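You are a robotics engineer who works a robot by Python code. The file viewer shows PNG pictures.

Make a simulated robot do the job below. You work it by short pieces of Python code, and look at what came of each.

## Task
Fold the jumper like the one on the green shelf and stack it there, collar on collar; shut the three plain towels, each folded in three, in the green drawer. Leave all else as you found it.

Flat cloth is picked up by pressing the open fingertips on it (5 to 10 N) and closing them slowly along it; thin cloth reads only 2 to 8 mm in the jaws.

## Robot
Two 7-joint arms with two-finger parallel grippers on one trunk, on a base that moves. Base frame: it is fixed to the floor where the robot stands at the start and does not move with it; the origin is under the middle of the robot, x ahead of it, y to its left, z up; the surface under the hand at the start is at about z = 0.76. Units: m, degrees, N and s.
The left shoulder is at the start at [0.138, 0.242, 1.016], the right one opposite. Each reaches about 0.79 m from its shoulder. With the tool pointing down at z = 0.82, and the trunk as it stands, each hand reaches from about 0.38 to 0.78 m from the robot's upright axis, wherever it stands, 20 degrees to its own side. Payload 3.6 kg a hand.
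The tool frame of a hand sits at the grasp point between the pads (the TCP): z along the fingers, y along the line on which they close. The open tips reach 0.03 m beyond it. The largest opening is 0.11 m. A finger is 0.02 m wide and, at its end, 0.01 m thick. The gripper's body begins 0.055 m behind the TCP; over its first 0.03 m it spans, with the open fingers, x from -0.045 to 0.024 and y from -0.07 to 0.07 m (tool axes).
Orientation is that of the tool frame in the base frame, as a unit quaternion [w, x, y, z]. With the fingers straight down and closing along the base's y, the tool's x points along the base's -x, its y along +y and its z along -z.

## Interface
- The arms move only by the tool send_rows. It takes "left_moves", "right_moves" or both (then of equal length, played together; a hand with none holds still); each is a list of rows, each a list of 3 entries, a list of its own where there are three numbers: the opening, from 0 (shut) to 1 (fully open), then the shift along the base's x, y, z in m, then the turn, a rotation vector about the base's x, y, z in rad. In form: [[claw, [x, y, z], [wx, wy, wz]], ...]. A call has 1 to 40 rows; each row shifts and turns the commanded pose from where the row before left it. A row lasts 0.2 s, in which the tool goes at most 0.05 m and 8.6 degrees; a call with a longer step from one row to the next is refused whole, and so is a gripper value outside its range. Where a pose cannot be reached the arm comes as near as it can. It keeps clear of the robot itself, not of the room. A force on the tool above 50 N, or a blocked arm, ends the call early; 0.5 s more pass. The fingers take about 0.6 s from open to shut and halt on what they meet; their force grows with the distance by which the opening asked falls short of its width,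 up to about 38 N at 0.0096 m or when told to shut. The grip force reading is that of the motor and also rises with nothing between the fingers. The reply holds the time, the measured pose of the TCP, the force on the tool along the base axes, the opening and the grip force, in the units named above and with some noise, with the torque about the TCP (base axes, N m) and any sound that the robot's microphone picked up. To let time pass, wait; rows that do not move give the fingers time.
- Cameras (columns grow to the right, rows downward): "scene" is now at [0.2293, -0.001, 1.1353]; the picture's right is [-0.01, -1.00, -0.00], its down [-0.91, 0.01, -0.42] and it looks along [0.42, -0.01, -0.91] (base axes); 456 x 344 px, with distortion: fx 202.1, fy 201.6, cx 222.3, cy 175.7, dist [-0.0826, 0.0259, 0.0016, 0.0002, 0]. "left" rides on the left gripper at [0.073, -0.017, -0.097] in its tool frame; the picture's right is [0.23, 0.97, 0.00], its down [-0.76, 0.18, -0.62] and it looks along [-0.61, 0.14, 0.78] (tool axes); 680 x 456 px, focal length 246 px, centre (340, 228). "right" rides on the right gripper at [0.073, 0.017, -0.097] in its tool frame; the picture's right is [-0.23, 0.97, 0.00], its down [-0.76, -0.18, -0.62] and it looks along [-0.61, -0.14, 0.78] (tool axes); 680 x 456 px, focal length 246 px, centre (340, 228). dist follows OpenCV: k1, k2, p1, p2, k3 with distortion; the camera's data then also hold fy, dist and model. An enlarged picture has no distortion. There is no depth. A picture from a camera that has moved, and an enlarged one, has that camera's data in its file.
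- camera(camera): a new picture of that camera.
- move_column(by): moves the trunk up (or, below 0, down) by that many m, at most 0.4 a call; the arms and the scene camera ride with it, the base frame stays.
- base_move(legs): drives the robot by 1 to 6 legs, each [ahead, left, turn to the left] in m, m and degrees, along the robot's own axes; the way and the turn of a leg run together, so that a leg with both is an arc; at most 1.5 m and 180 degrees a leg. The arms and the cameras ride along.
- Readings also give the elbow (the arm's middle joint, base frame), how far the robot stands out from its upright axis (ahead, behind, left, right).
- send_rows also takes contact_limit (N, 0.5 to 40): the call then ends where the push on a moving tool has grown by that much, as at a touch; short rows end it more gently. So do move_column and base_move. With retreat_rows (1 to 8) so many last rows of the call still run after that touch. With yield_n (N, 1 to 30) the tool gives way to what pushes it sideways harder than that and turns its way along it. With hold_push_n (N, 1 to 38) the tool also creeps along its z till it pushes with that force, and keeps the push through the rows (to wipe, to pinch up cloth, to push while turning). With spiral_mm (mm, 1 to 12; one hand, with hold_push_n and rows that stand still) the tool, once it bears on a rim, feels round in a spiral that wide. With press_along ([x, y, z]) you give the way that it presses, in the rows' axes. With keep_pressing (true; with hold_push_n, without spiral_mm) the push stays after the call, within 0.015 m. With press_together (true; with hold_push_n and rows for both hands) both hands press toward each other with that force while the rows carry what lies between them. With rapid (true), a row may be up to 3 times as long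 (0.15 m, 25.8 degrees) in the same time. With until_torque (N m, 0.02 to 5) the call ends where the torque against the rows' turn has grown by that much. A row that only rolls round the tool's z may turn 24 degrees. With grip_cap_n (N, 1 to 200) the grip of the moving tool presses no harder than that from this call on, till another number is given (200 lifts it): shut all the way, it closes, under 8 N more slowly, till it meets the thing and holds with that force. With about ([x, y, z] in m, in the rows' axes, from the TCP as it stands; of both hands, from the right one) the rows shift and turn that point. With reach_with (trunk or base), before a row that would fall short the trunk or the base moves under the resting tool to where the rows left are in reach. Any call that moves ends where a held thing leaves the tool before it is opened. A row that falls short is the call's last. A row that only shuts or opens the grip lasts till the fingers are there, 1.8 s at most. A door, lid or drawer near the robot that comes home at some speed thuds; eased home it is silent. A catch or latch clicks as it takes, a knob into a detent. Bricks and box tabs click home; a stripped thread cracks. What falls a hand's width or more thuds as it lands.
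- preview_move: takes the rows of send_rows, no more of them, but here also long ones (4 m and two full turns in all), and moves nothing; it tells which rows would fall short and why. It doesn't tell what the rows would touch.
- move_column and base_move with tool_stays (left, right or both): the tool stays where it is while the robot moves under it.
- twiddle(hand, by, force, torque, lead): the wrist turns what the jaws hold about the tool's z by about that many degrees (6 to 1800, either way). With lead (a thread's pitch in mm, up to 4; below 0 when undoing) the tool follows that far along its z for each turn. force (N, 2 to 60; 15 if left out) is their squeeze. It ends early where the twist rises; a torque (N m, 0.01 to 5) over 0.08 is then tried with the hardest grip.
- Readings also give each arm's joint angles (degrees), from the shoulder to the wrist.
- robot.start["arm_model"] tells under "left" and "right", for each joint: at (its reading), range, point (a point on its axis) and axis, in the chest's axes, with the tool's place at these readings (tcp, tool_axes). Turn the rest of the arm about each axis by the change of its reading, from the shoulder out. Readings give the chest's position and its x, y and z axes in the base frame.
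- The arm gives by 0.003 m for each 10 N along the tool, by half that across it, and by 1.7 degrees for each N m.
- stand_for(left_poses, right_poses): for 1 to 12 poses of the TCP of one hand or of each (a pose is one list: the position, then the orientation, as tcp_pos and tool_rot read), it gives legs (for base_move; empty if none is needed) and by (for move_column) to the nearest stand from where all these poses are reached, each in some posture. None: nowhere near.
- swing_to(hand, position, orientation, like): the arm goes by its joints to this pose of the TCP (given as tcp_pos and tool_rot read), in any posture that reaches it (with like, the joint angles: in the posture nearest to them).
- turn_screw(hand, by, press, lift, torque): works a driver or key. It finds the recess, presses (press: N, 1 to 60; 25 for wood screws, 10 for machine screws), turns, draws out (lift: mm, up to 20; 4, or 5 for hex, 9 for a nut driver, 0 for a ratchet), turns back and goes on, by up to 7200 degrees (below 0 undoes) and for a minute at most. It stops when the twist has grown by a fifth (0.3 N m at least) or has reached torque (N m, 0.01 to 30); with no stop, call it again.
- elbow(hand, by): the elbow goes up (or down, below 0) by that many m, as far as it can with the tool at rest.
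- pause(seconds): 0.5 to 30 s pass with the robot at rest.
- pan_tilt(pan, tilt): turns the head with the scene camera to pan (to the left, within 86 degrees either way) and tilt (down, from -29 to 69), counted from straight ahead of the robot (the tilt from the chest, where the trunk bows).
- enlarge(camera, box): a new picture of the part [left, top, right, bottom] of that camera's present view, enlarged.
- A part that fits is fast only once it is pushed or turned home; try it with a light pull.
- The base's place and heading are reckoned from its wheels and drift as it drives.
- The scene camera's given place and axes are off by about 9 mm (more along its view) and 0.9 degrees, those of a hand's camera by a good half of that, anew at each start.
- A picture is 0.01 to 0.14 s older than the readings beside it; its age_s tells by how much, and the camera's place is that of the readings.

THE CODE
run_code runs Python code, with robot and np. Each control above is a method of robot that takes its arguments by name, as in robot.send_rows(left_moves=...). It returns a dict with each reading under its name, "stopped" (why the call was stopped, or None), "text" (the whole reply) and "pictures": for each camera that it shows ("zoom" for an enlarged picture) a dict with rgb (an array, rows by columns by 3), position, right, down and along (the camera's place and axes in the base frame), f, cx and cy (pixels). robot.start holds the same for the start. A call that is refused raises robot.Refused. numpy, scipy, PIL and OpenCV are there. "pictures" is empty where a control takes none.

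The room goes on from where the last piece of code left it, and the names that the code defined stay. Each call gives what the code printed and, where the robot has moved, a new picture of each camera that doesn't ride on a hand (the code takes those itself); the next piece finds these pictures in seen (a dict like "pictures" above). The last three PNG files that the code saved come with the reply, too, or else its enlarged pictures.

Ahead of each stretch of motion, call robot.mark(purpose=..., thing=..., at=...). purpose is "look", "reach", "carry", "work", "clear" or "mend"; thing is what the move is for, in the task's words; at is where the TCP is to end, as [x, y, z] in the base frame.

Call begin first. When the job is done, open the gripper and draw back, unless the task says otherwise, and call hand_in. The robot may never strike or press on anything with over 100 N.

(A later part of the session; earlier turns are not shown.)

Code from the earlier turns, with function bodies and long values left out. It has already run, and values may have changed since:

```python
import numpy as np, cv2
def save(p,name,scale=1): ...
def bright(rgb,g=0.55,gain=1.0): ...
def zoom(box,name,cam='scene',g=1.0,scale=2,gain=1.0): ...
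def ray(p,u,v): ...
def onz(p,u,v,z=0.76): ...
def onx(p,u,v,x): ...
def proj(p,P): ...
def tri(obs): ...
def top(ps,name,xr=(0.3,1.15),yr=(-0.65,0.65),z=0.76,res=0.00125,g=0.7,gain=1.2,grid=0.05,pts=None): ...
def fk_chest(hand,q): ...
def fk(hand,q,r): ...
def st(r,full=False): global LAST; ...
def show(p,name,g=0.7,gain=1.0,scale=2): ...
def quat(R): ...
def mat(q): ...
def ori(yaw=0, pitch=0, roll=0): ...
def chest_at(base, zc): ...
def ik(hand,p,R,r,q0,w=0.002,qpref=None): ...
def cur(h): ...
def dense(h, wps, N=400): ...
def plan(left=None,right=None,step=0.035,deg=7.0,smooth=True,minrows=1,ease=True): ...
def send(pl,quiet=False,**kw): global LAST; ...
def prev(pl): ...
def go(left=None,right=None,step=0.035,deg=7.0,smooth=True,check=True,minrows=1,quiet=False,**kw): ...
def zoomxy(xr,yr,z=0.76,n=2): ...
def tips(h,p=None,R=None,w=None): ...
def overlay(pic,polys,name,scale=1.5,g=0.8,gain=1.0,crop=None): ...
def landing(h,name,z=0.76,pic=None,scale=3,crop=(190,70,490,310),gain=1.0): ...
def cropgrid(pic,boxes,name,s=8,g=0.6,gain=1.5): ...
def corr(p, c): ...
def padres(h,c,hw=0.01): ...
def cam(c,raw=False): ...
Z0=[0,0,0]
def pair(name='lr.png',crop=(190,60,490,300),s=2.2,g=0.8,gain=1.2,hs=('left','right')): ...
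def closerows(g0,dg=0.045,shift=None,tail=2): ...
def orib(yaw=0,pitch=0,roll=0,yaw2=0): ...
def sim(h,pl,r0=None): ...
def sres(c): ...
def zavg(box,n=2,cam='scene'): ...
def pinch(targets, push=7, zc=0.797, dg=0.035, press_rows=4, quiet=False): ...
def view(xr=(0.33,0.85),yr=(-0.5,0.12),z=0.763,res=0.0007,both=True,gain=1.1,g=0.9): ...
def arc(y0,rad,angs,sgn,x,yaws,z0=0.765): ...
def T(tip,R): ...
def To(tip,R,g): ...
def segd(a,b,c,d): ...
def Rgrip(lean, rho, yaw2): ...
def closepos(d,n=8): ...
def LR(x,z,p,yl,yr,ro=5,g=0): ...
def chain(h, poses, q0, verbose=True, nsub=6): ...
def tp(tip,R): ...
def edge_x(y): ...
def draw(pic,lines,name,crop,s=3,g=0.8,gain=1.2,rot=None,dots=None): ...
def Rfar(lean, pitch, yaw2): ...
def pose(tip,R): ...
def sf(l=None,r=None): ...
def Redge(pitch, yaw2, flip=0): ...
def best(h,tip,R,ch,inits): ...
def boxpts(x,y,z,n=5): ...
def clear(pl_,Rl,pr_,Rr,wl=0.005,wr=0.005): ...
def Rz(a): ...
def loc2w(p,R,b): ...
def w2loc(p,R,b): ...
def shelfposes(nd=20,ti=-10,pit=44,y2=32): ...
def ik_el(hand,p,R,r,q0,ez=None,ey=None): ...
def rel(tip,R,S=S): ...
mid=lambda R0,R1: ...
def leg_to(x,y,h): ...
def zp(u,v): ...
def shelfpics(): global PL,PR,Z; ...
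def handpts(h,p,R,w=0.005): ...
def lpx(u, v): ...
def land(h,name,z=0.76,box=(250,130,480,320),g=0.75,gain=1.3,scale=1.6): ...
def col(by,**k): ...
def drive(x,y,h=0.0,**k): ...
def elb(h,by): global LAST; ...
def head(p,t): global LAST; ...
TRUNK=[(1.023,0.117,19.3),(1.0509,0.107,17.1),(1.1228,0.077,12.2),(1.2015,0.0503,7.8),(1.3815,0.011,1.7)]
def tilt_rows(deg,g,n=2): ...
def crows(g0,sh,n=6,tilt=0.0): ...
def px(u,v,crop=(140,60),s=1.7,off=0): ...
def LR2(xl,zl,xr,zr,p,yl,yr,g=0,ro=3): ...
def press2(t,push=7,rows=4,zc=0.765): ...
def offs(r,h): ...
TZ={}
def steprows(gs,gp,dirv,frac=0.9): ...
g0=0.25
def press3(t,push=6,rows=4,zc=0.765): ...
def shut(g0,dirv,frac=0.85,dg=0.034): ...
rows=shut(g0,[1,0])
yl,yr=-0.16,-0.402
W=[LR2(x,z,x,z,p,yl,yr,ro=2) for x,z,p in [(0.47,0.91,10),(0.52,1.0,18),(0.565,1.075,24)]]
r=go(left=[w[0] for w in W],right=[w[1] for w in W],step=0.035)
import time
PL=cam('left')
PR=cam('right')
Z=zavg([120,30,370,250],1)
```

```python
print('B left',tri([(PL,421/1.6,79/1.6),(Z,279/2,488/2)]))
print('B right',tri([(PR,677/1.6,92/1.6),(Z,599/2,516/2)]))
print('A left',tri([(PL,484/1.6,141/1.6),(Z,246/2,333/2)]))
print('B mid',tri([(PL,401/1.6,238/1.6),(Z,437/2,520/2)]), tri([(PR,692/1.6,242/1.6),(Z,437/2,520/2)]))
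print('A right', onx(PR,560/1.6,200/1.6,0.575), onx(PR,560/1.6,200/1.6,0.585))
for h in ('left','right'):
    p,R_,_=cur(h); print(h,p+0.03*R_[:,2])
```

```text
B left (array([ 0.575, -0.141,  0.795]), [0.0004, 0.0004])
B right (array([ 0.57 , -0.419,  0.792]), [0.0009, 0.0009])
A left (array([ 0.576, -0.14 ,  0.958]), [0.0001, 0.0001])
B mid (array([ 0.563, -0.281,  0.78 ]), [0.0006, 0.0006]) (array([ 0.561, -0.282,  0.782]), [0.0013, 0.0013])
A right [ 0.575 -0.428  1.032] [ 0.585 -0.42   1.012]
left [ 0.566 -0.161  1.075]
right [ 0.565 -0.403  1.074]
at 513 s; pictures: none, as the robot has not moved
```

```python
for x in (0.57,0.585,0.6,0.615):
    print(x,[np.round(proj(PR,np.array([[x,y,z]]))[0]*1.6) for y,z in [(-0.418,0.965),(-0.41,0.965),(-0.418,1.0)]])
Zr=zavg([310,100,390,190],3,'right'); show(Zr,'r.png',0.8,1.1,1.5)
```

```text
0.57 [array([618., 167.]), array([620., 183.]), array([598., 192.])]
0.585 [array([592., 171.]), array([594., 186.]), array([570., 196.])]
0.6 [array([567., 174.]), array([570., 188.]), array([543., 198.])]
0.615 [array([544., 177.]), array([547., 191.]), array([518., 201.])]
at 513 s; pictures: r.png
```

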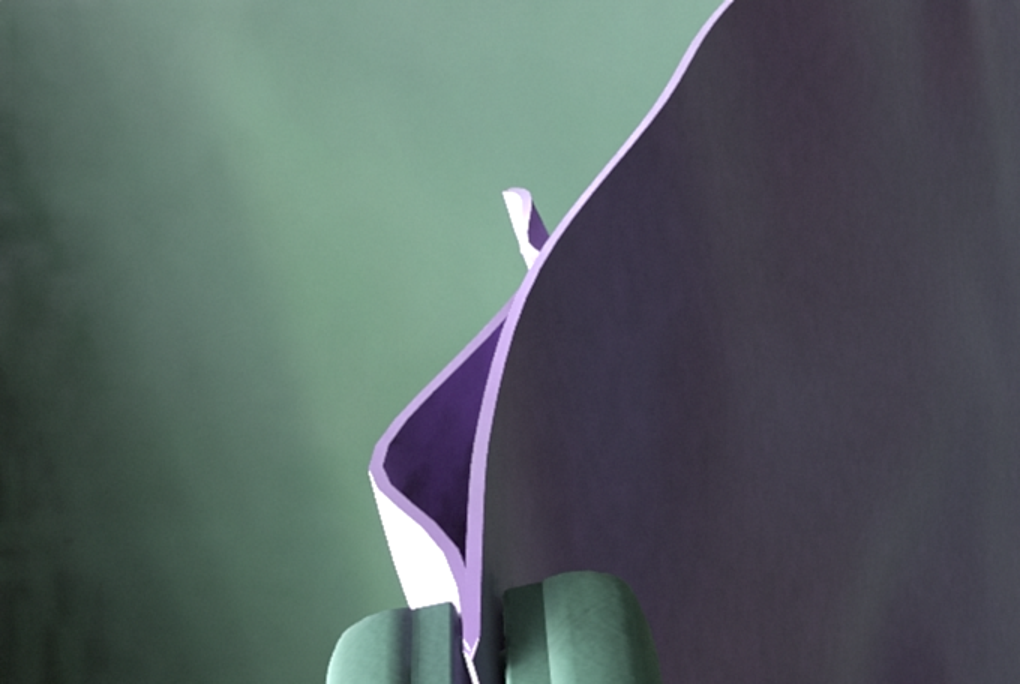

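```python
robot.mark(purpose='work',thing='purple towel (lay in three)',at=[0.41,-0.16,0.92])
W=[LR2(x,z,x,z,p,yl,yr,ro=2) for x,z,p in [(0.612,1.068,24)]]
r=go(left=[w[0] for w in W],right=[w[1] for w in W],step=0.015,quiet=True)
W=[LR2(x,z,x,z,p,yl,yr,ro=2) for x,z,p in [(0.59,1.04,22),(0.535,1.008,18),(0.475,0.955,10),(0.42,0.897,2)]]
r=go(left=[w[0] for w in W],right=[w[1] for w in W],step=0.02)
pair(crop=(100,0,580,330),s=1.4,g=0.9,gain=1.0)
Z=view((0.36,0.68),(-0.46,-0.1),0.761,0.0006,True,gain=1.1,g=0.8)
```

```text
5 rows: every row is in reach
14 rows: every row is in reach
stop: None t 517.7 base [0.0141, -0.2727, 0.0] out [0.46, 0.32, 0.47, 0.49] chest [0.1201, -0.2713, 1.0516]
  left [0.4187, -0.1588, 0.9274] [0.025, 0.705, 0.708, 0.0] F [0.6, -0.3, -0.2] w 0.0022 g 37.7 q [116.9, 37.2, -85.0, 129.8, 137.3, -111.6, 39.8] el [0.4001, 0.136, 1.094]
  right [0.419, -0.4036, 0.9269] [0.025, -0.705, 0.708, -0.001] F [0.3, 0.7, 0.5] w 0.0025 g 38.0 q [115.2, 41.3, -83.1, 131.6, 138.1, -113.9, 38.9] el [0.3891, -0.6971, 1.085]
  extra {"left joints allow a turn about the tool's z of": [250.0, -180.0], "right joints allow a turn about the tool's z of": [180.0, -240.0]}
at 519 s; pictures: scene, lr.png, z1.png, t.png
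```

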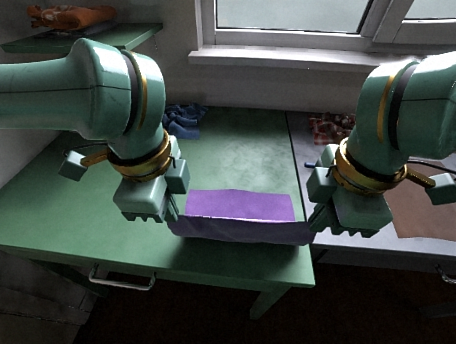

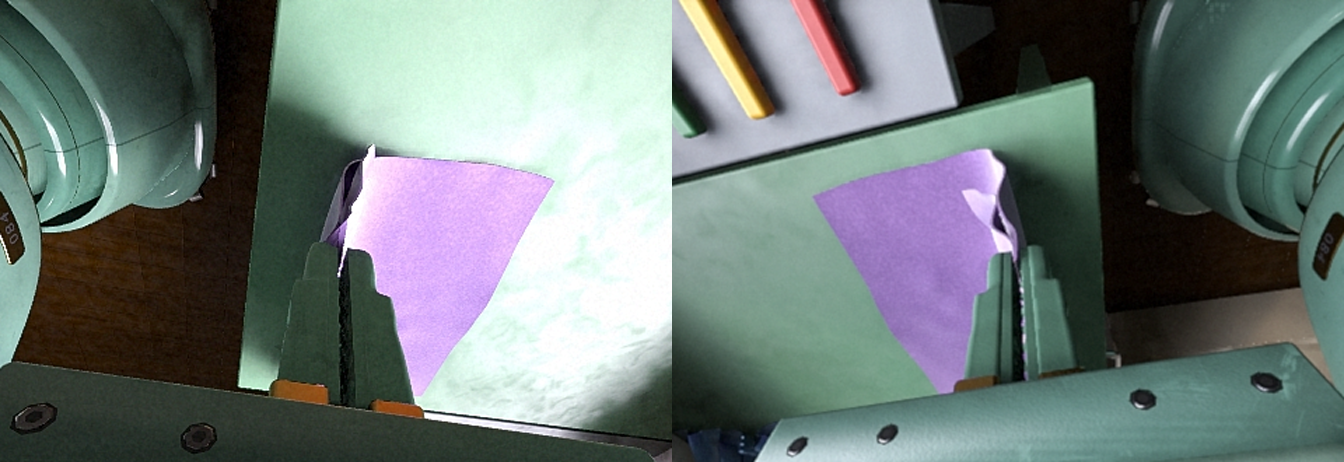

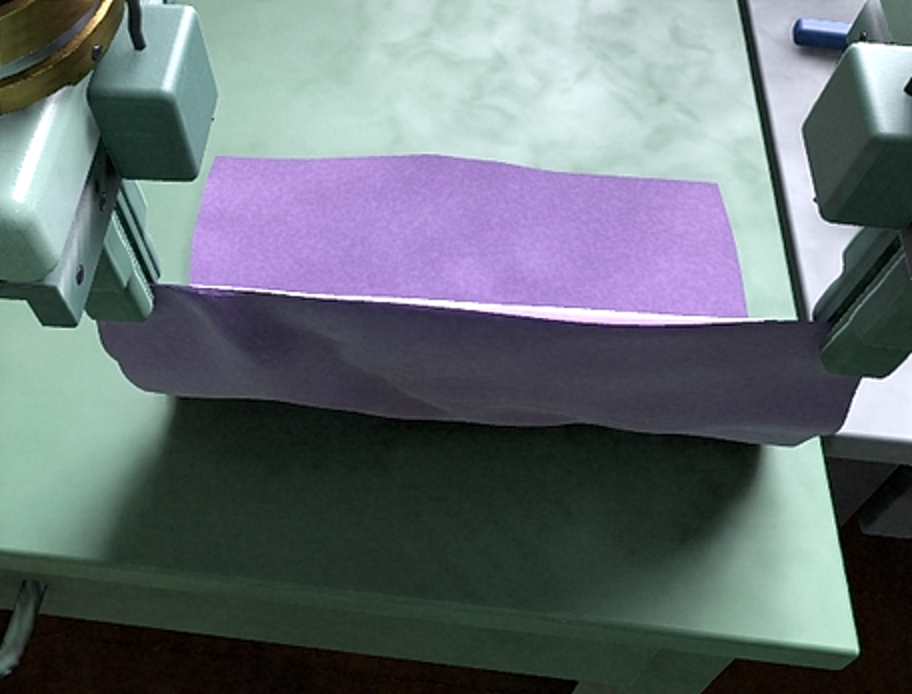

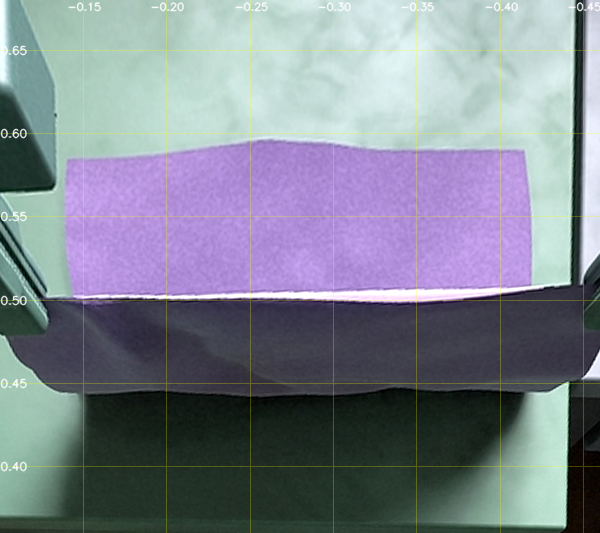

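```python
W=[LR2(x,z,x+0.002,z,p,yl,yr,ro=2) for x,z,p in [(0.45,0.888,0),(0.48,0.868,-5),(0.535,0.823,-17),(0.575,0.778,-30)]]
r=go(left=[w[0] for w in W],right=[w[1] for w in W],step=0.018)
pair(crop=(130,40,550,330),s=1.6,g=0.9,gain=1.0)
Z=view((0.38,0.68),(-0.46,-0.1),0.765,0.0006,True,gain=1.0,g=0.9)
```

```text
13 rows: every row is in reach
stop: None t 521.6 base [0.0141, -0.2727, 0.0] out [0.72, 0.32, 0.34, 0.36] chest [0.1203, -0.2714, 1.051]
  left [0.5894, -0.159, 0.8039] [-0.174, 0.687, 0.679, -0.192] F [1.0, 0.4, 0.9] w 0.0022 g 38.1 q [99.5, 12.2, -90.7, 52.2, 155.5, -133.6, 0.8] el [0.447, 0.008, 1.0029]
  right [0.5924, -0.4027, 0.8041] [0.168, 0.685, -0.682, -0.194] F [0.2, 0.3, 0.8] w 0.0025 g 38.7 q [98.9, 15.1, -89.2, 53.7, 154.9, -134.5, 0.5] el [0.4451, -0.5659, 1.0008]
  extra {"left joints allow a turn about the tool's z of": [190.0, -180.0], "right joints allow a turn about the tool's z of": [180.0, -190.0]}
at 522 s; pictures: scene, lr.png, z1.png, t.png
```

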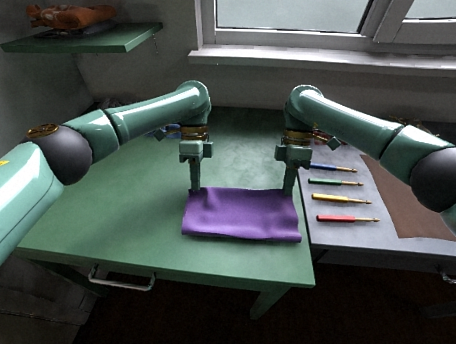

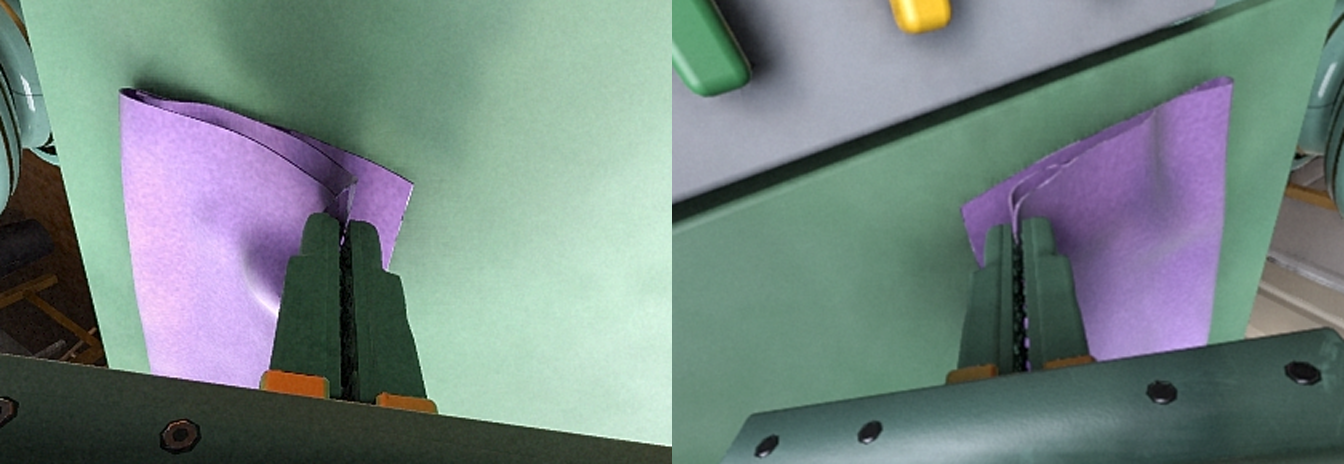

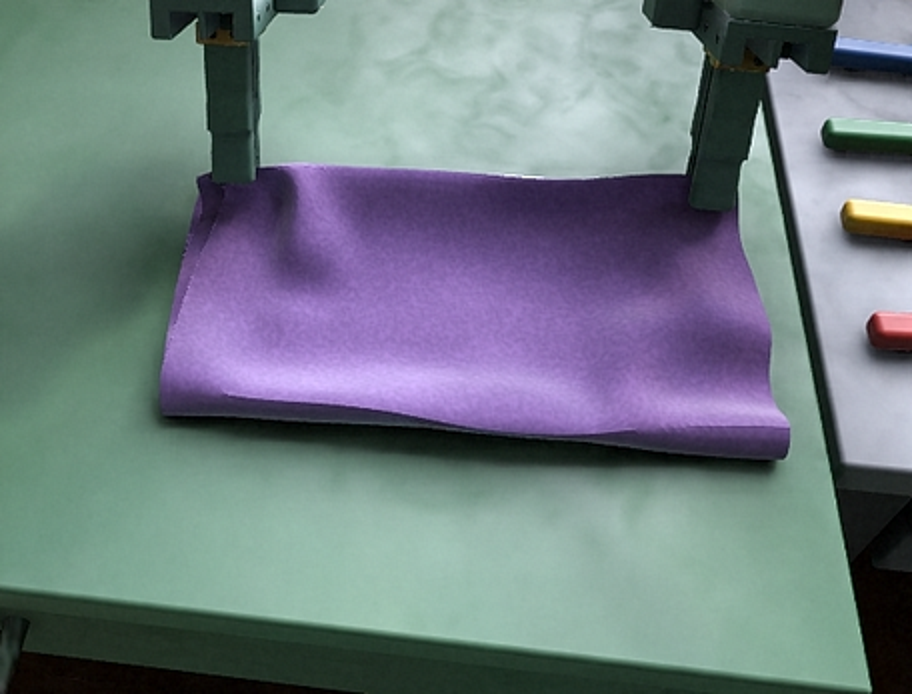

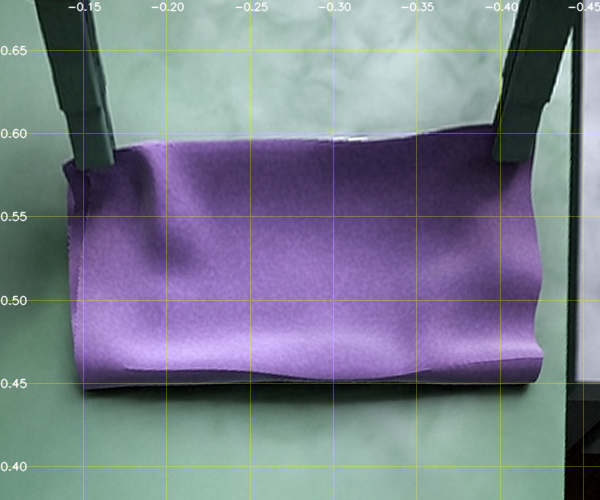

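```python
robot.mark(purpose='clear',thing='purple towel',at=[0.66,-0.16,0.86])
W=[LR2(0.581,0.779,0.583,0.779,-27,yl,yr,g=0.2,ro=2)]
r=go(left=[w[0] for w in W],right=[w[1] for w in W],step=0.01,minrows=3,quiet=True)
W=[LR2(0.605,0.781,0.607,0.781,-17,yl,yr,g=0.22,ro=2),LR2(0.625,0.825,0.625,0.825,-4,yl,yr,g=0.3,ro=1)]
r=go(left=[w[0] for w in W],right=[w[1] for w in W],step=0.02)
Z=view((0.38,0.68),(-0.46,-0.1),0.765,0.0006,False,gain=1.0,g=0.9)
robot.mark(purpose='reach',thing='blue towel (near corners)',at=[0.83,0.1,0.80])
drive(0.04,-0.11,0.0)
Zb=zoomxy((0.78,1.06),(-0.18,0.42),0.76,n=3); show(Zb,'z1.png',0.65,1.5)
top([Zb],'t2.png',xr=(0.76,1.06),yr=(-0.18,0.44),z=0.761,res=0.0006,g=0.65,gain=1.5)
```

```text
3 rows: every row is in reach
5 rows: every row is in reach
stop: None t 524.4 base [0.0141, -0.2727, 0.0] out [0.68, 0.32, 0.39, 0.41] chest [0.1204, -0.2714, 1.0509]
  left [0.6261, -0.1593, 0.8553] [-0.02, 0.709, 0.705, -0.031] F [0.5, 0.3, 0.2] w 0.0342 g 0.0 q [103.5, 20.7, -83.8, 73.4, 128.6, -117.4, 1.7] el [0.4399, 0.054, 1.0292]
  right [0.6262, -0.4021, 0.8555] [0.017, 0.707, -0.707, -0.028] F [0.2, 0.1, 0.2] w 0.0314 g 0.1 q [102.4, 23.7, -82.0, 75.6, 127.9, -118.7, 1.9] el [0.4359, -0.6121, 1.0249]
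  extra {"left joints allow a turn about the tool's z of": [200.0, -200.0], "right joints allow a turn about the tool's z of": [200.0, -200.0]}
stop: None t 526.1 base [0.0401, -0.1056, -0.1] out [0.68, 0.31, 0.39, 0.41] chest [0.1475, -0.107, 1.0508]
  left [0.653, 0.0048, 0.8549] [-0.019, 0.709, 0.704, -0.031] F [0.4, 0.2, 0.3] w 0.0342 g 0.0 q [103.5, 20.7, -83.8, 73.4, 128.6, -117.4, 1.7] el [0.4671, 0.217, 1.0291]
  right [0.6528, -0.238, 0.8553] [0.017, 0.707, -0.707, -0.028] F [0.1, 0.0, 0.4] w 0.0314 g 0.1 q [102.4, 23.6, -82.1, 75.6, 127.9, -118.7, 1.8] el [0.462, -0.4478, 1.025]
at 526 s; pictures: scene, t.png, z1.png, t2.png
```

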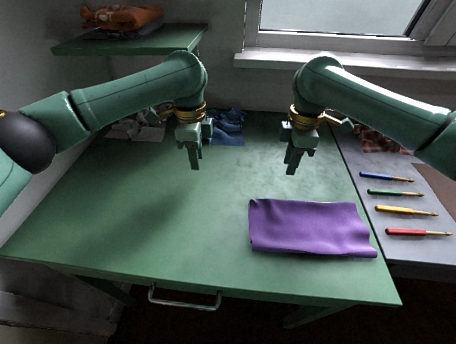

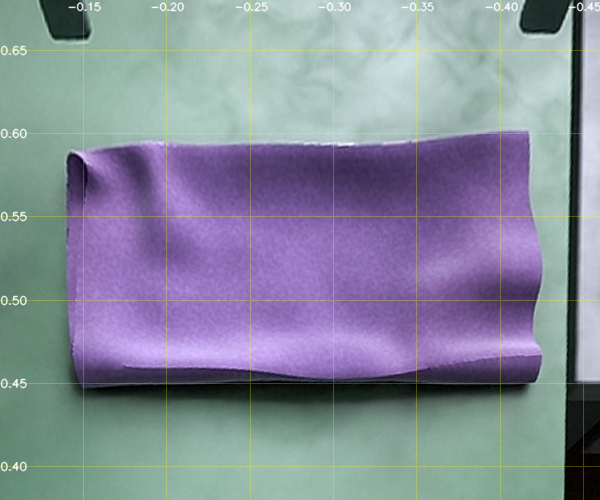

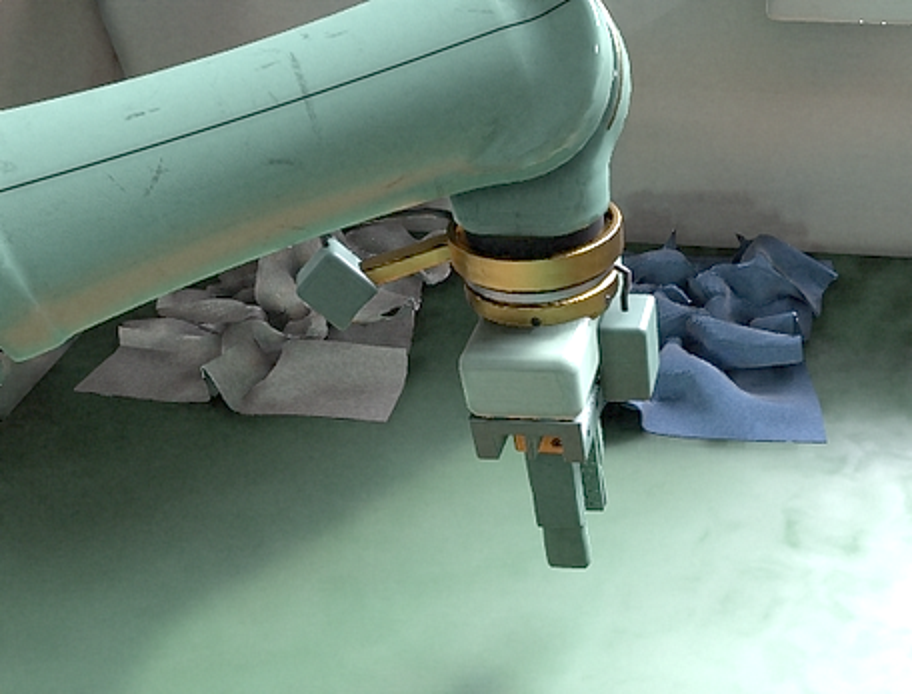

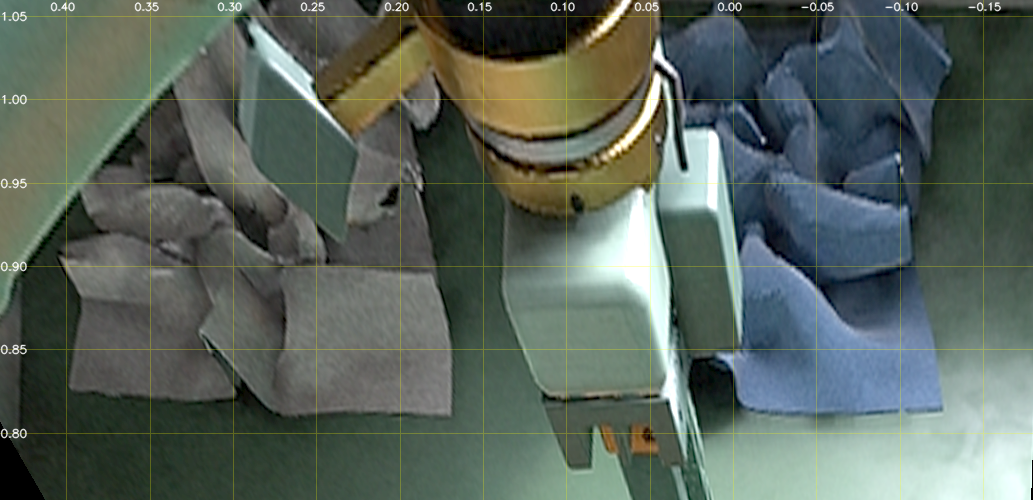

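```python
PL=cam('left'); show(PL,'l.png',0.65,1.5,1.6)
top([PL],'t.png',xr=(0.76,1.0),yr=(-0.16,0.2),z=0.761,res=0.0005,g=0.65,gain=1.5)
def armpts(h,q,ch):
    P,R_,pts=fk(h,q,ch); out=[handpts(h,P,R_,0.04)]
    for a,b,rad in [(pts[3],pts[5],0.05),(pts[1],pts[3],0.06)]:
        for s in np.linspace(0,1,10):
            c=a+(b-a)*s; out.append(c+rad*np.array([[0,0,1],[0,0,-1],[0,1,0],[0,-1,0],[1,0,0],[.7,0,.7],[0,.7,.7],[0,-.7,.7]]))
    return np.vstack(out)
def shelf_gap(P):
    lo=np.array([0.788,0.015,1.04]); hi=np.array([1.08,0.365,1.067])
    return np.linalg.norm(np.maximum(0,np.maximum(lo-P,P-hi)),axis=1).min()
def Rlean(lean,yaw2,h='left'):
    # closing along the direction yaw2; fingers point to the left of it by lean
    return orib(-90 if h=='left' else 90,0,lean,yaw2)
for b in [(0.15,-0.105,0),(0.15,-0.08,0)]:
    ch=chest_at(b,1.051)
    for tip,R_ in [([0.845,0.10,0.76],Rlean(28,-40)),([0.845,0.10,0.80],Rlean(28,-40)),([0.845,0.10,0.76],Rlean(32,0))]:
        q,e,a,pts=ik('left',tp(tip,R_),R_,ch,LAST['left_joint angles']); P=armpts('left',q,ch); print(b,q.round(0),round(e,4),pts[3],pts[5],'shelf gap',round(shelf_gap(P),3))
    R_=Rlean(5,0,'right'); q,e,a,pts=ik('right',tp([0.838,-0.11,0.76],R_),R_,ch,LAST['right_joint angles']); print('  right',q.round(0),round(e,4),pts[3])
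```

```text
(0.15, -0.105, 0) [  99.   21.  -94.   70.   91. -105.  -44.] 0.0 [0.574 0.22  1.002] [0.779 0.021 0.954] shelf gap 0.028
(0.15, -0.105, 0) [ 102.   22.  -91.   72.   95. -111.  -42.] 0.0 [0.575 0.225 1.017] [0.779 0.021 0.994] shelf gap 0.0
(0.15, -0.105, 0) [  99.   -3. -100.   25.  107. -117.  -21.] 0.0 [0.582 0.093 0.999] [ 0.845 -0.017  0.947] shelf gap 0.033
  right [100. -16. -87.  11. 118. -98. -34.] 0.0021 [ 0.566 -0.235  1.011]
(0.15, -0.08, 0) [  99.   17.  -95.   68.   92. -106.  -42.] 0.0 [0.579 0.225 1.002] [0.779 0.021 0.954] shelf gap 0.028
(0.15, -0.08, 0) [ 102.   18.  -92.   70.   96. -112.  -41.] 0.0 [0.58  0.23  1.018] [0.779 0.021 0.994] shelf gap 0.0
(0.15, -0.08, 0) [  99.  -12. -103.   12.  107. -113.  -27.] 0.0012 [0.571 0.071 0.994] [ 0.843 -0.016  0.947] shelf gap 0.035
  right [  99.   -7.  -84.   25.  116. -100.  -28.] 0.0 [ 0.579 -0.256  1.006]
at 526 s; pictures: l.png, t.png
```

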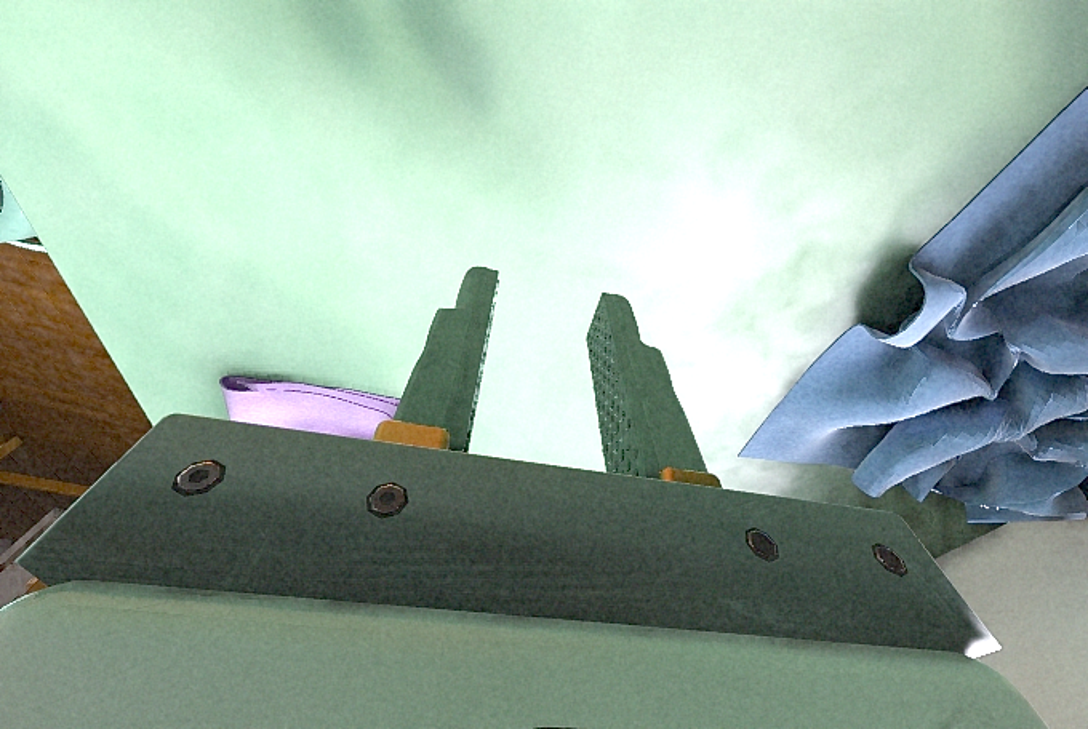

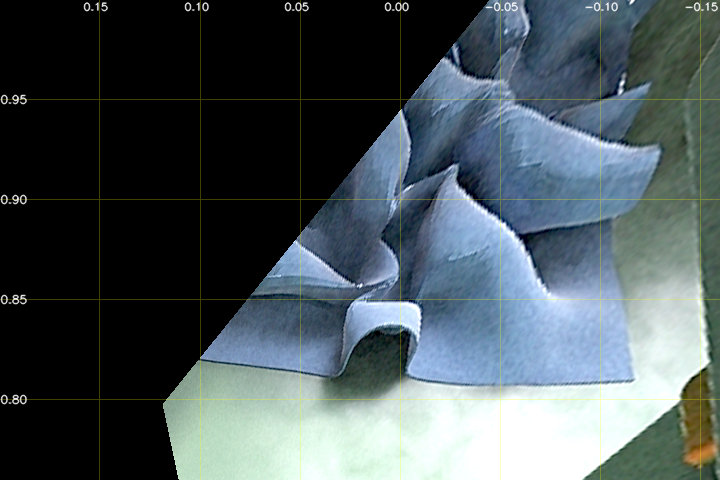

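```python
import inspect
p=cam('scene'); show(p,'s.png',scale=2.4)
view((0.35,1.1),(-0.5,0.45),0.76,0.001)
```

```text
at 526 s; pictures: s.png, z1.png, t.png
```

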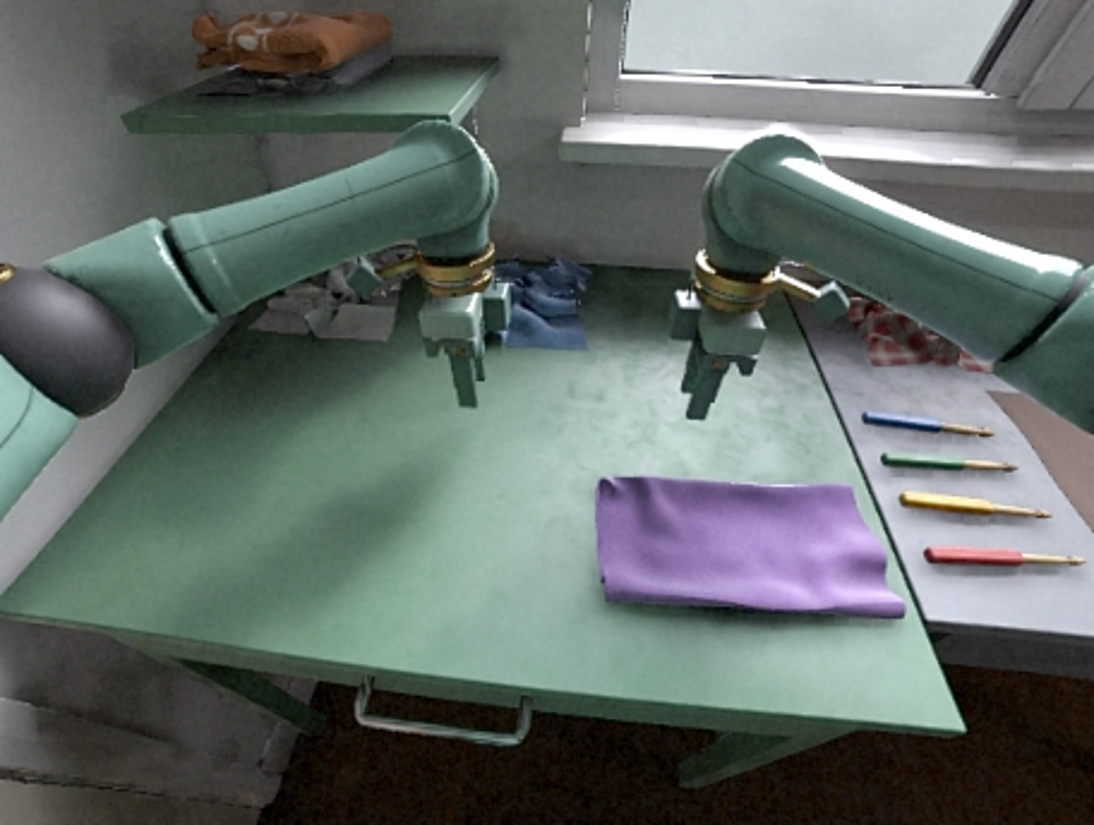

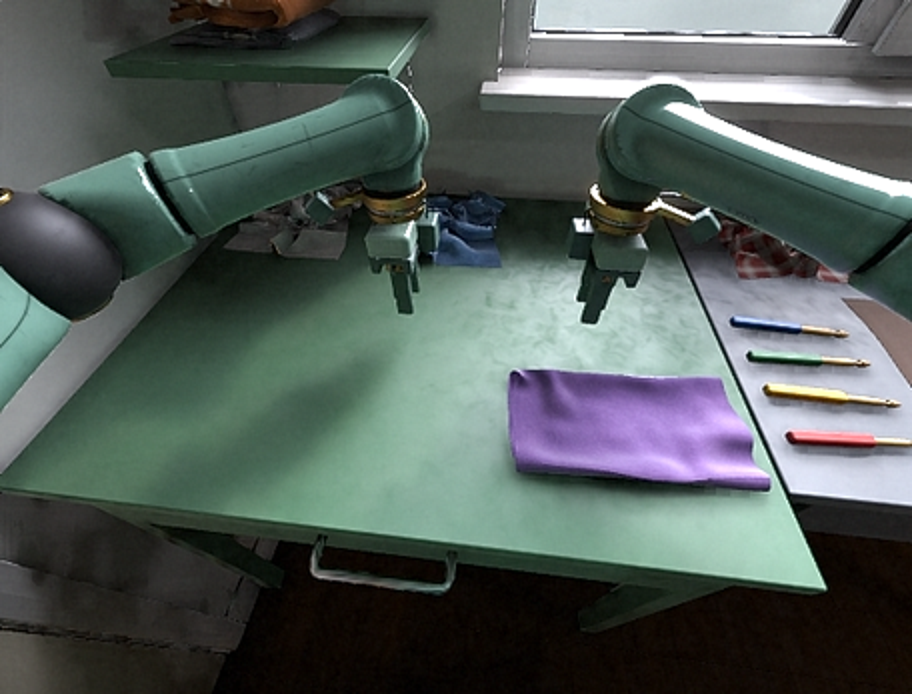

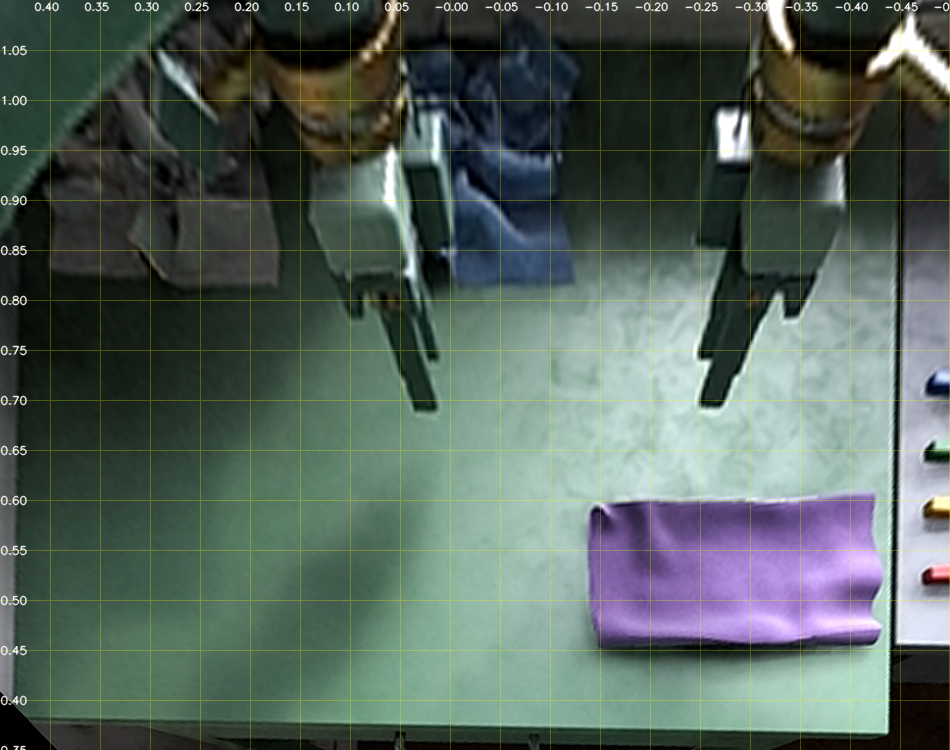

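```python
pl_=cam('left'); pr_=cam('right')
show(pl_,'l.png',0.7,1.3,1.6); show(pr_,'r.png',0.7,1.3,1.6)
top([pl_],'t.png',xr=(0.7,1.1),yr=(-0.2,0.42),res=0.0006,z=0.762,g=0.7,gain=1.6)
```

```text
at 526 s; pictures: l.png, r.png, t.png
```

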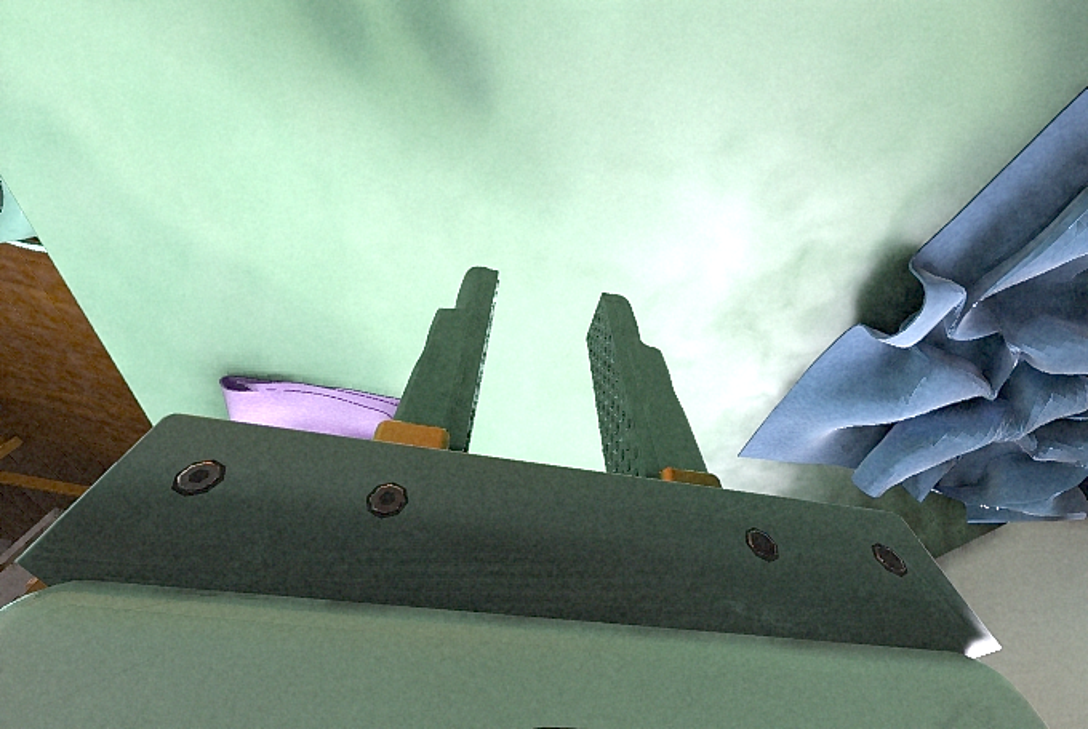

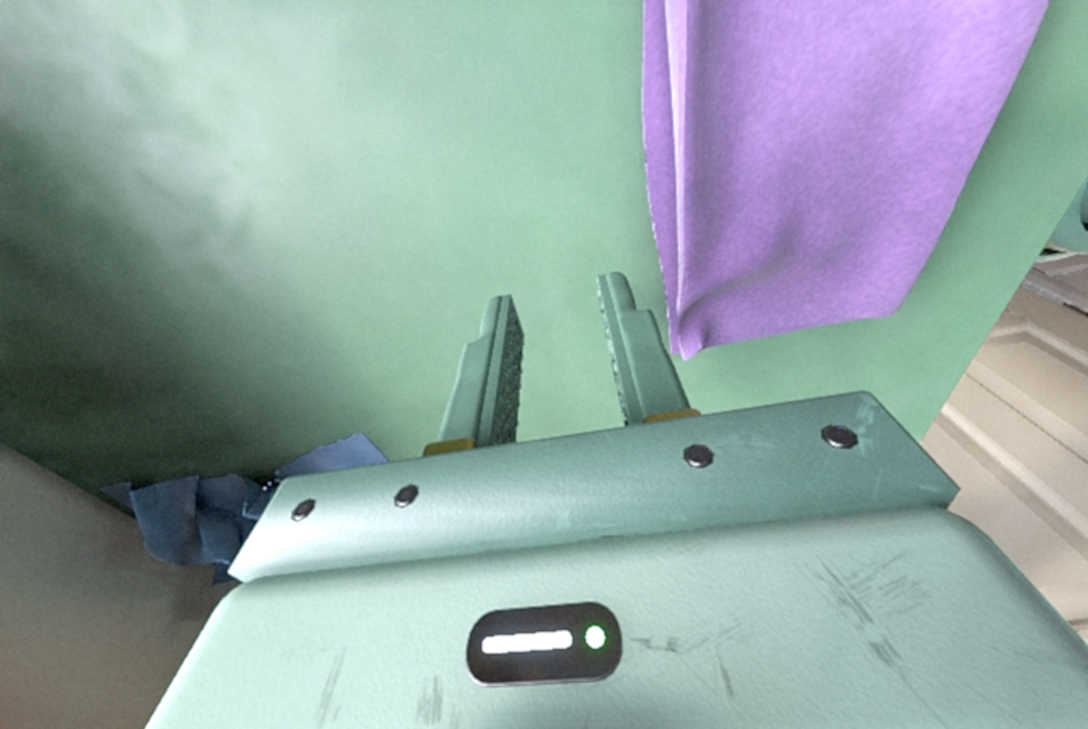

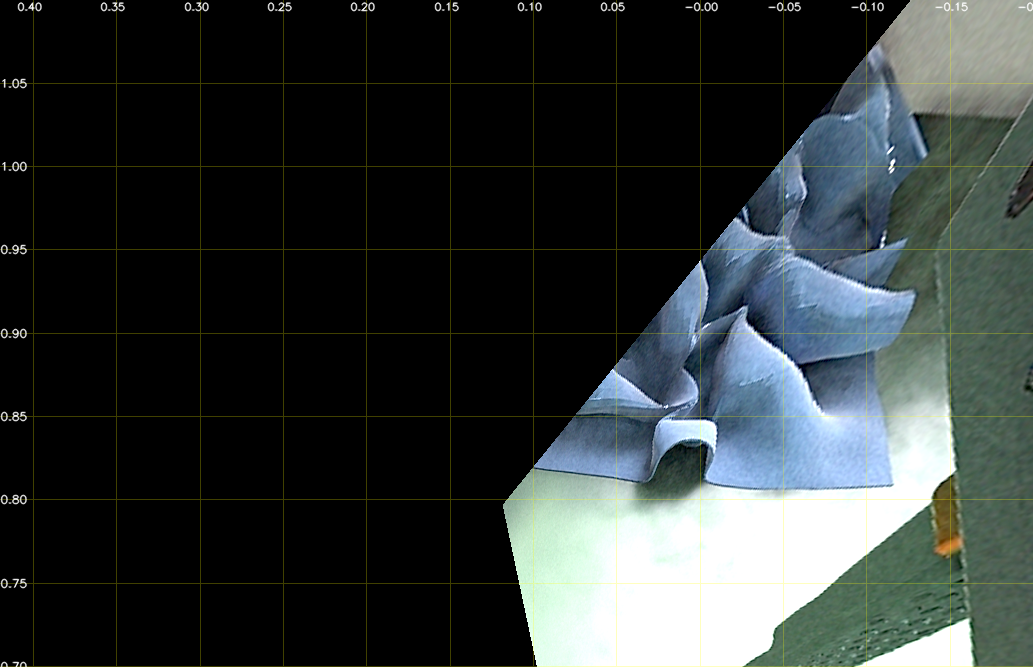

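```python
print(TRUNK); st(LAST)
def chest_shift(dx,dy,r=None):
    r=LAST if r is None else r
    return {'chest axes':r['chest axes'],'chest position':np.array(r['chest position'])+[dx,dy,0]}
for lean,y2 in [(25,0),(30,0),(35,0),(30,-15),(30,-25),(28,-40)]:
    R=Rlean(lean,y2); 
    for b in [(0.16,-0.07),(0.17,-0.05)]:
        ch=chest_shift(b[0]-0.04,b[1]+0.106)
        out=[]
        for tip in [(0.77,0.10,0.80),(0.85,0.10,0.785),(0.85,0.10,0.762)]:
            q,e,a,pts=ik('left',tp(tip,R),R,ch,LAST['left_joint angles'])
            out.append((round(e,4),round(shelf_gap(armpts('left',q,ch)),3)))
        print(lean,y2,b,out,np.round(q),np.round(pts[3],2))
```

```text
[(1.023, 0.117, 19.3), (1.0509, 0.107, 17.1), (1.1228, 0.077, 12.2), (1.2015, 0.0503, 7.8), (1.3815, 0.011, 1.7)]
stop: None t 526.1 base [0.0401, -0.1056, -0.1] out [0.68, 0.31, 0.39, 0.41] chest [0.1475, -0.107, 1.0508]
  left [0.653, 0.0048, 0.8549] [-0.019, 0.709, 0.704, -0.031] F [0.4, 0.2, 0.3] w 0.0342 g 0.0 q [103.5, 20.7, -83.8, 73.4, 128.6, -117.4, 1.7] el [0.4671, 0.217, 1.0291]
  right [0.6528, -0.238, 0.8553] [0.017, 0.707, -0.707, -0.028] F [0.1, 0.0, 0.4] w 0.0314 g 0.1 q [102.4, 23.6, -82.1, 75.6, 127.9, -118.7, 1.8] el [0.462, -0.4478, 1.025]
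25 0 (0.16, -0.07) [(np.float64(0.0), np.float64(0.0)), (np.float64(0.0), np.float64(0.0)), (np.float64(0.0), np.float64(0.019))] [ 100.   -1.  -96.   31.  110. -117.  -18.] [0.59 0.14 1.01]
25 0 (0.17, -0.05) [(np.float64(0.0), np.float64(0.0)), (np.float64(0.0), np.float64(0.0)), (np.float64(0.0), np.float64(0.019))] [ 100.   -1.  -96.   35.  111. -119.  -13.] [0.6  0.15 1.01]
30 0 (0.16, -0.07) [(np.float64(0.0), np.float64(0.009)), (np.float64(0.0), np.float64(0.006)), (np.float64(0.0), np.float64(0.027))] [ 100.   -7.  -99.   23.  108. -117.  -20.] [0.59 0.11 1.  ]
30 0 (0.17, -0.05) [(np.float64(0.0), np.float64(0.008)), (np.float64(0.0), np.float64(0.006)), (np.float64(0.0), np.float64(0.027))] [ 100.   -7.  -98.   28.  110. -120.  -14.] [0.6  0.13 1.  ]
35 0 (0.16, -0.07) [(np.float64(0.0), np.float64(0.023)), (np.float64(0.0002), np.float64(0.024)), (np.float64(0.0019), np.float64(0.041))] [  98.  -14. -104.   11.  107. -116.  -24.] [0.58 0.07 0.99]
35 0 (0.17, -0.05) [(np.float64(0.0), np.float64(0.021)), (np.float64(0.0001), np.float64(0.02)), (np.float64(0.0006), np.float64(0.04))] [  98.  -15. -103.   12.  108. -118.  -21.] [0.58 0.08 0.99]
30 -15 (0.16, -0.07) [(np.float64(0.0), np.float64(0.022)), (np.float64(0.0), np.float64(0.006)), (np.float64(0.0), np.float64(0.029))] [ 100.    5.  -97.   48.  103. -116.  -21.] [0.6  0.17 1.  ]
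30 -15 (0.17, -0.05) [(np.float64(0.0), np.float64(0.022)), (np.float64(0.0), np.float64(0.006)), (np.float64(0.0), np.float64(0.029))] [ 100.    3.  -97.   50.  104. -118.  -17.] [0.61 0.18 1.  ]
30 -25 (0.16, -0.07) [(np.float64(0.0), np.float64(0.035)), (np.float64(0.0), np.float64(0.006)), (np.float64(0.0), np.float64(0.029))] [ 100.   10.  -96.   58.   98. -113.  -27.] [0.6  0.19 1.  ]
30 -25 (0.17, -0.05) [(np.float64(0.0), np.float64(0.035)), (np.float64(0.0), np.float64(0.006)), (np.float64(0.0), np.float64(0.029))] [ 100.    8.  -96.   59.  100. -116.  -23.] [0.61 0.21 1.  ]
28 -40 (0.16, -0.07) [(np.float64(0.0), np.float64(0.05)), (np.float64(0.0), np.float64(0.003)), (np.float64(0.0), np.float64(0.026))] [  99.   16.  -94.   69.   92. -107.  -40.] [0.59 0.23 1.  ]
28 -40 (0.17, -0.05) [(np.float64(0.0), np.float64(0.05)), (np.float64(0.0), np.float64(0.003)), (np.float64(0.0), np.float64(0.026))] [  99.   15.  -94.   70.   94. -110.  -36.] [0.6  0.24 1.  ]
at 526 s; pictures: none, as the robot has not moved
```

```python
ch=chest_shift(0.125,0.056)
p,R,_=cur('left'); q,e,a,pts=ik('left',p,R,ch,LAST['left_joint angles']); print(q.round(),pts[3])
R=Rlean(6,0,'right'); q,e,a,pts=ik('right',tp((0.84,-0.097,0.76),R),R,ch,LAST['right_joint angles']); print(q.round(),e,pts[3])
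robot.mark(purpose='reach',thing='blue towel, right near corner',at=[0.84,-0.097,0.79])
r=drive(0.165,-0.055,0,tool_stays='left')
```

```text
[ 106.   23.  -89.  103.  129. -110.   26.] [0.589 0.287 1.04 ]
[  97.    3.  -82.   43.  114. -101.  -19.] 1.1679803390106415e-05 [ 0.6   -0.281  0.995]
stop: None t 529.6 base [0.1676, -0.0583, 0.3] out [0.68, 0.3, 0.4, 0.41] chest [0.2744, -0.057, 1.051]
  left [0.6555, 0.004, 0.8558] [-0.019, 0.708, 0.705, -0.032] F [0.6, 0.4, 0.1] w 0.0342 g 0.1 q [106.3, 24.0, -89.0, 104.0, 129.4, -110.4, 25.4] el [0.5891, 0.286, 1.0421]
  right [0.7803, -0.1871, 0.8556] [0.017, 0.708, -0.706, -0.028] F [0.4, 0.2, 0.2] w 0.0314 g 0.0 q [102.4, 23.6, -82.1, 75.5, 127.9, -118.7, 1.8] el [0.5911, -0.3969, 1.0251]
at 530 s; pictures: scene
```

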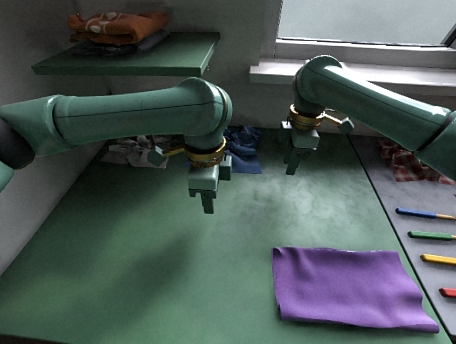

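```python
Rr=orib(90,0,0)
r=go(right=[To([0.825,-0.125,0.815],Rr,0.40),To([0.839,-0.097,0.795],Rr,0.43)],step=0.03)
land('right','r.png'); view((0.72,1.08),(-0.25,0.2),0.762,0.0005,both=False,gain=1.5,g=0.8)
```

```text
5 rows: every row is in reach
stop: None t 531.0 base [0.1675, -0.0583, 0.3] out [0.73, 0.3, 0.4, 0.3] chest [0.2745, -0.0571, 1.0509]
  left [0.6557, 0.0038, 0.8557] [-0.02, 0.708, 0.705, -0.032] F [0.4, 0.1, 0.1] w 0.0342 g 0.0 q [106.3, 24.0, -89.0, 104.0, 129.4, -110.4, 25.3] el [0.5891, 0.2849, 1.0419]
  right [0.8385, -0.0974, 0.8246] [0.002, 0.709, -0.705, -0.001] F [0.0, -0.4, 0.5] w 0.0465 g 0.1 q [100.4, -0.6, -80.1, 41.4, 114.6, -111.9, -12.3] el [0.603, -0.2662, 1.0141]
  extra {"right joints allow a turn about the tool's z of": [190.0, -160.0]}
at 531 s; pictures: scene, r.png, t.png
```

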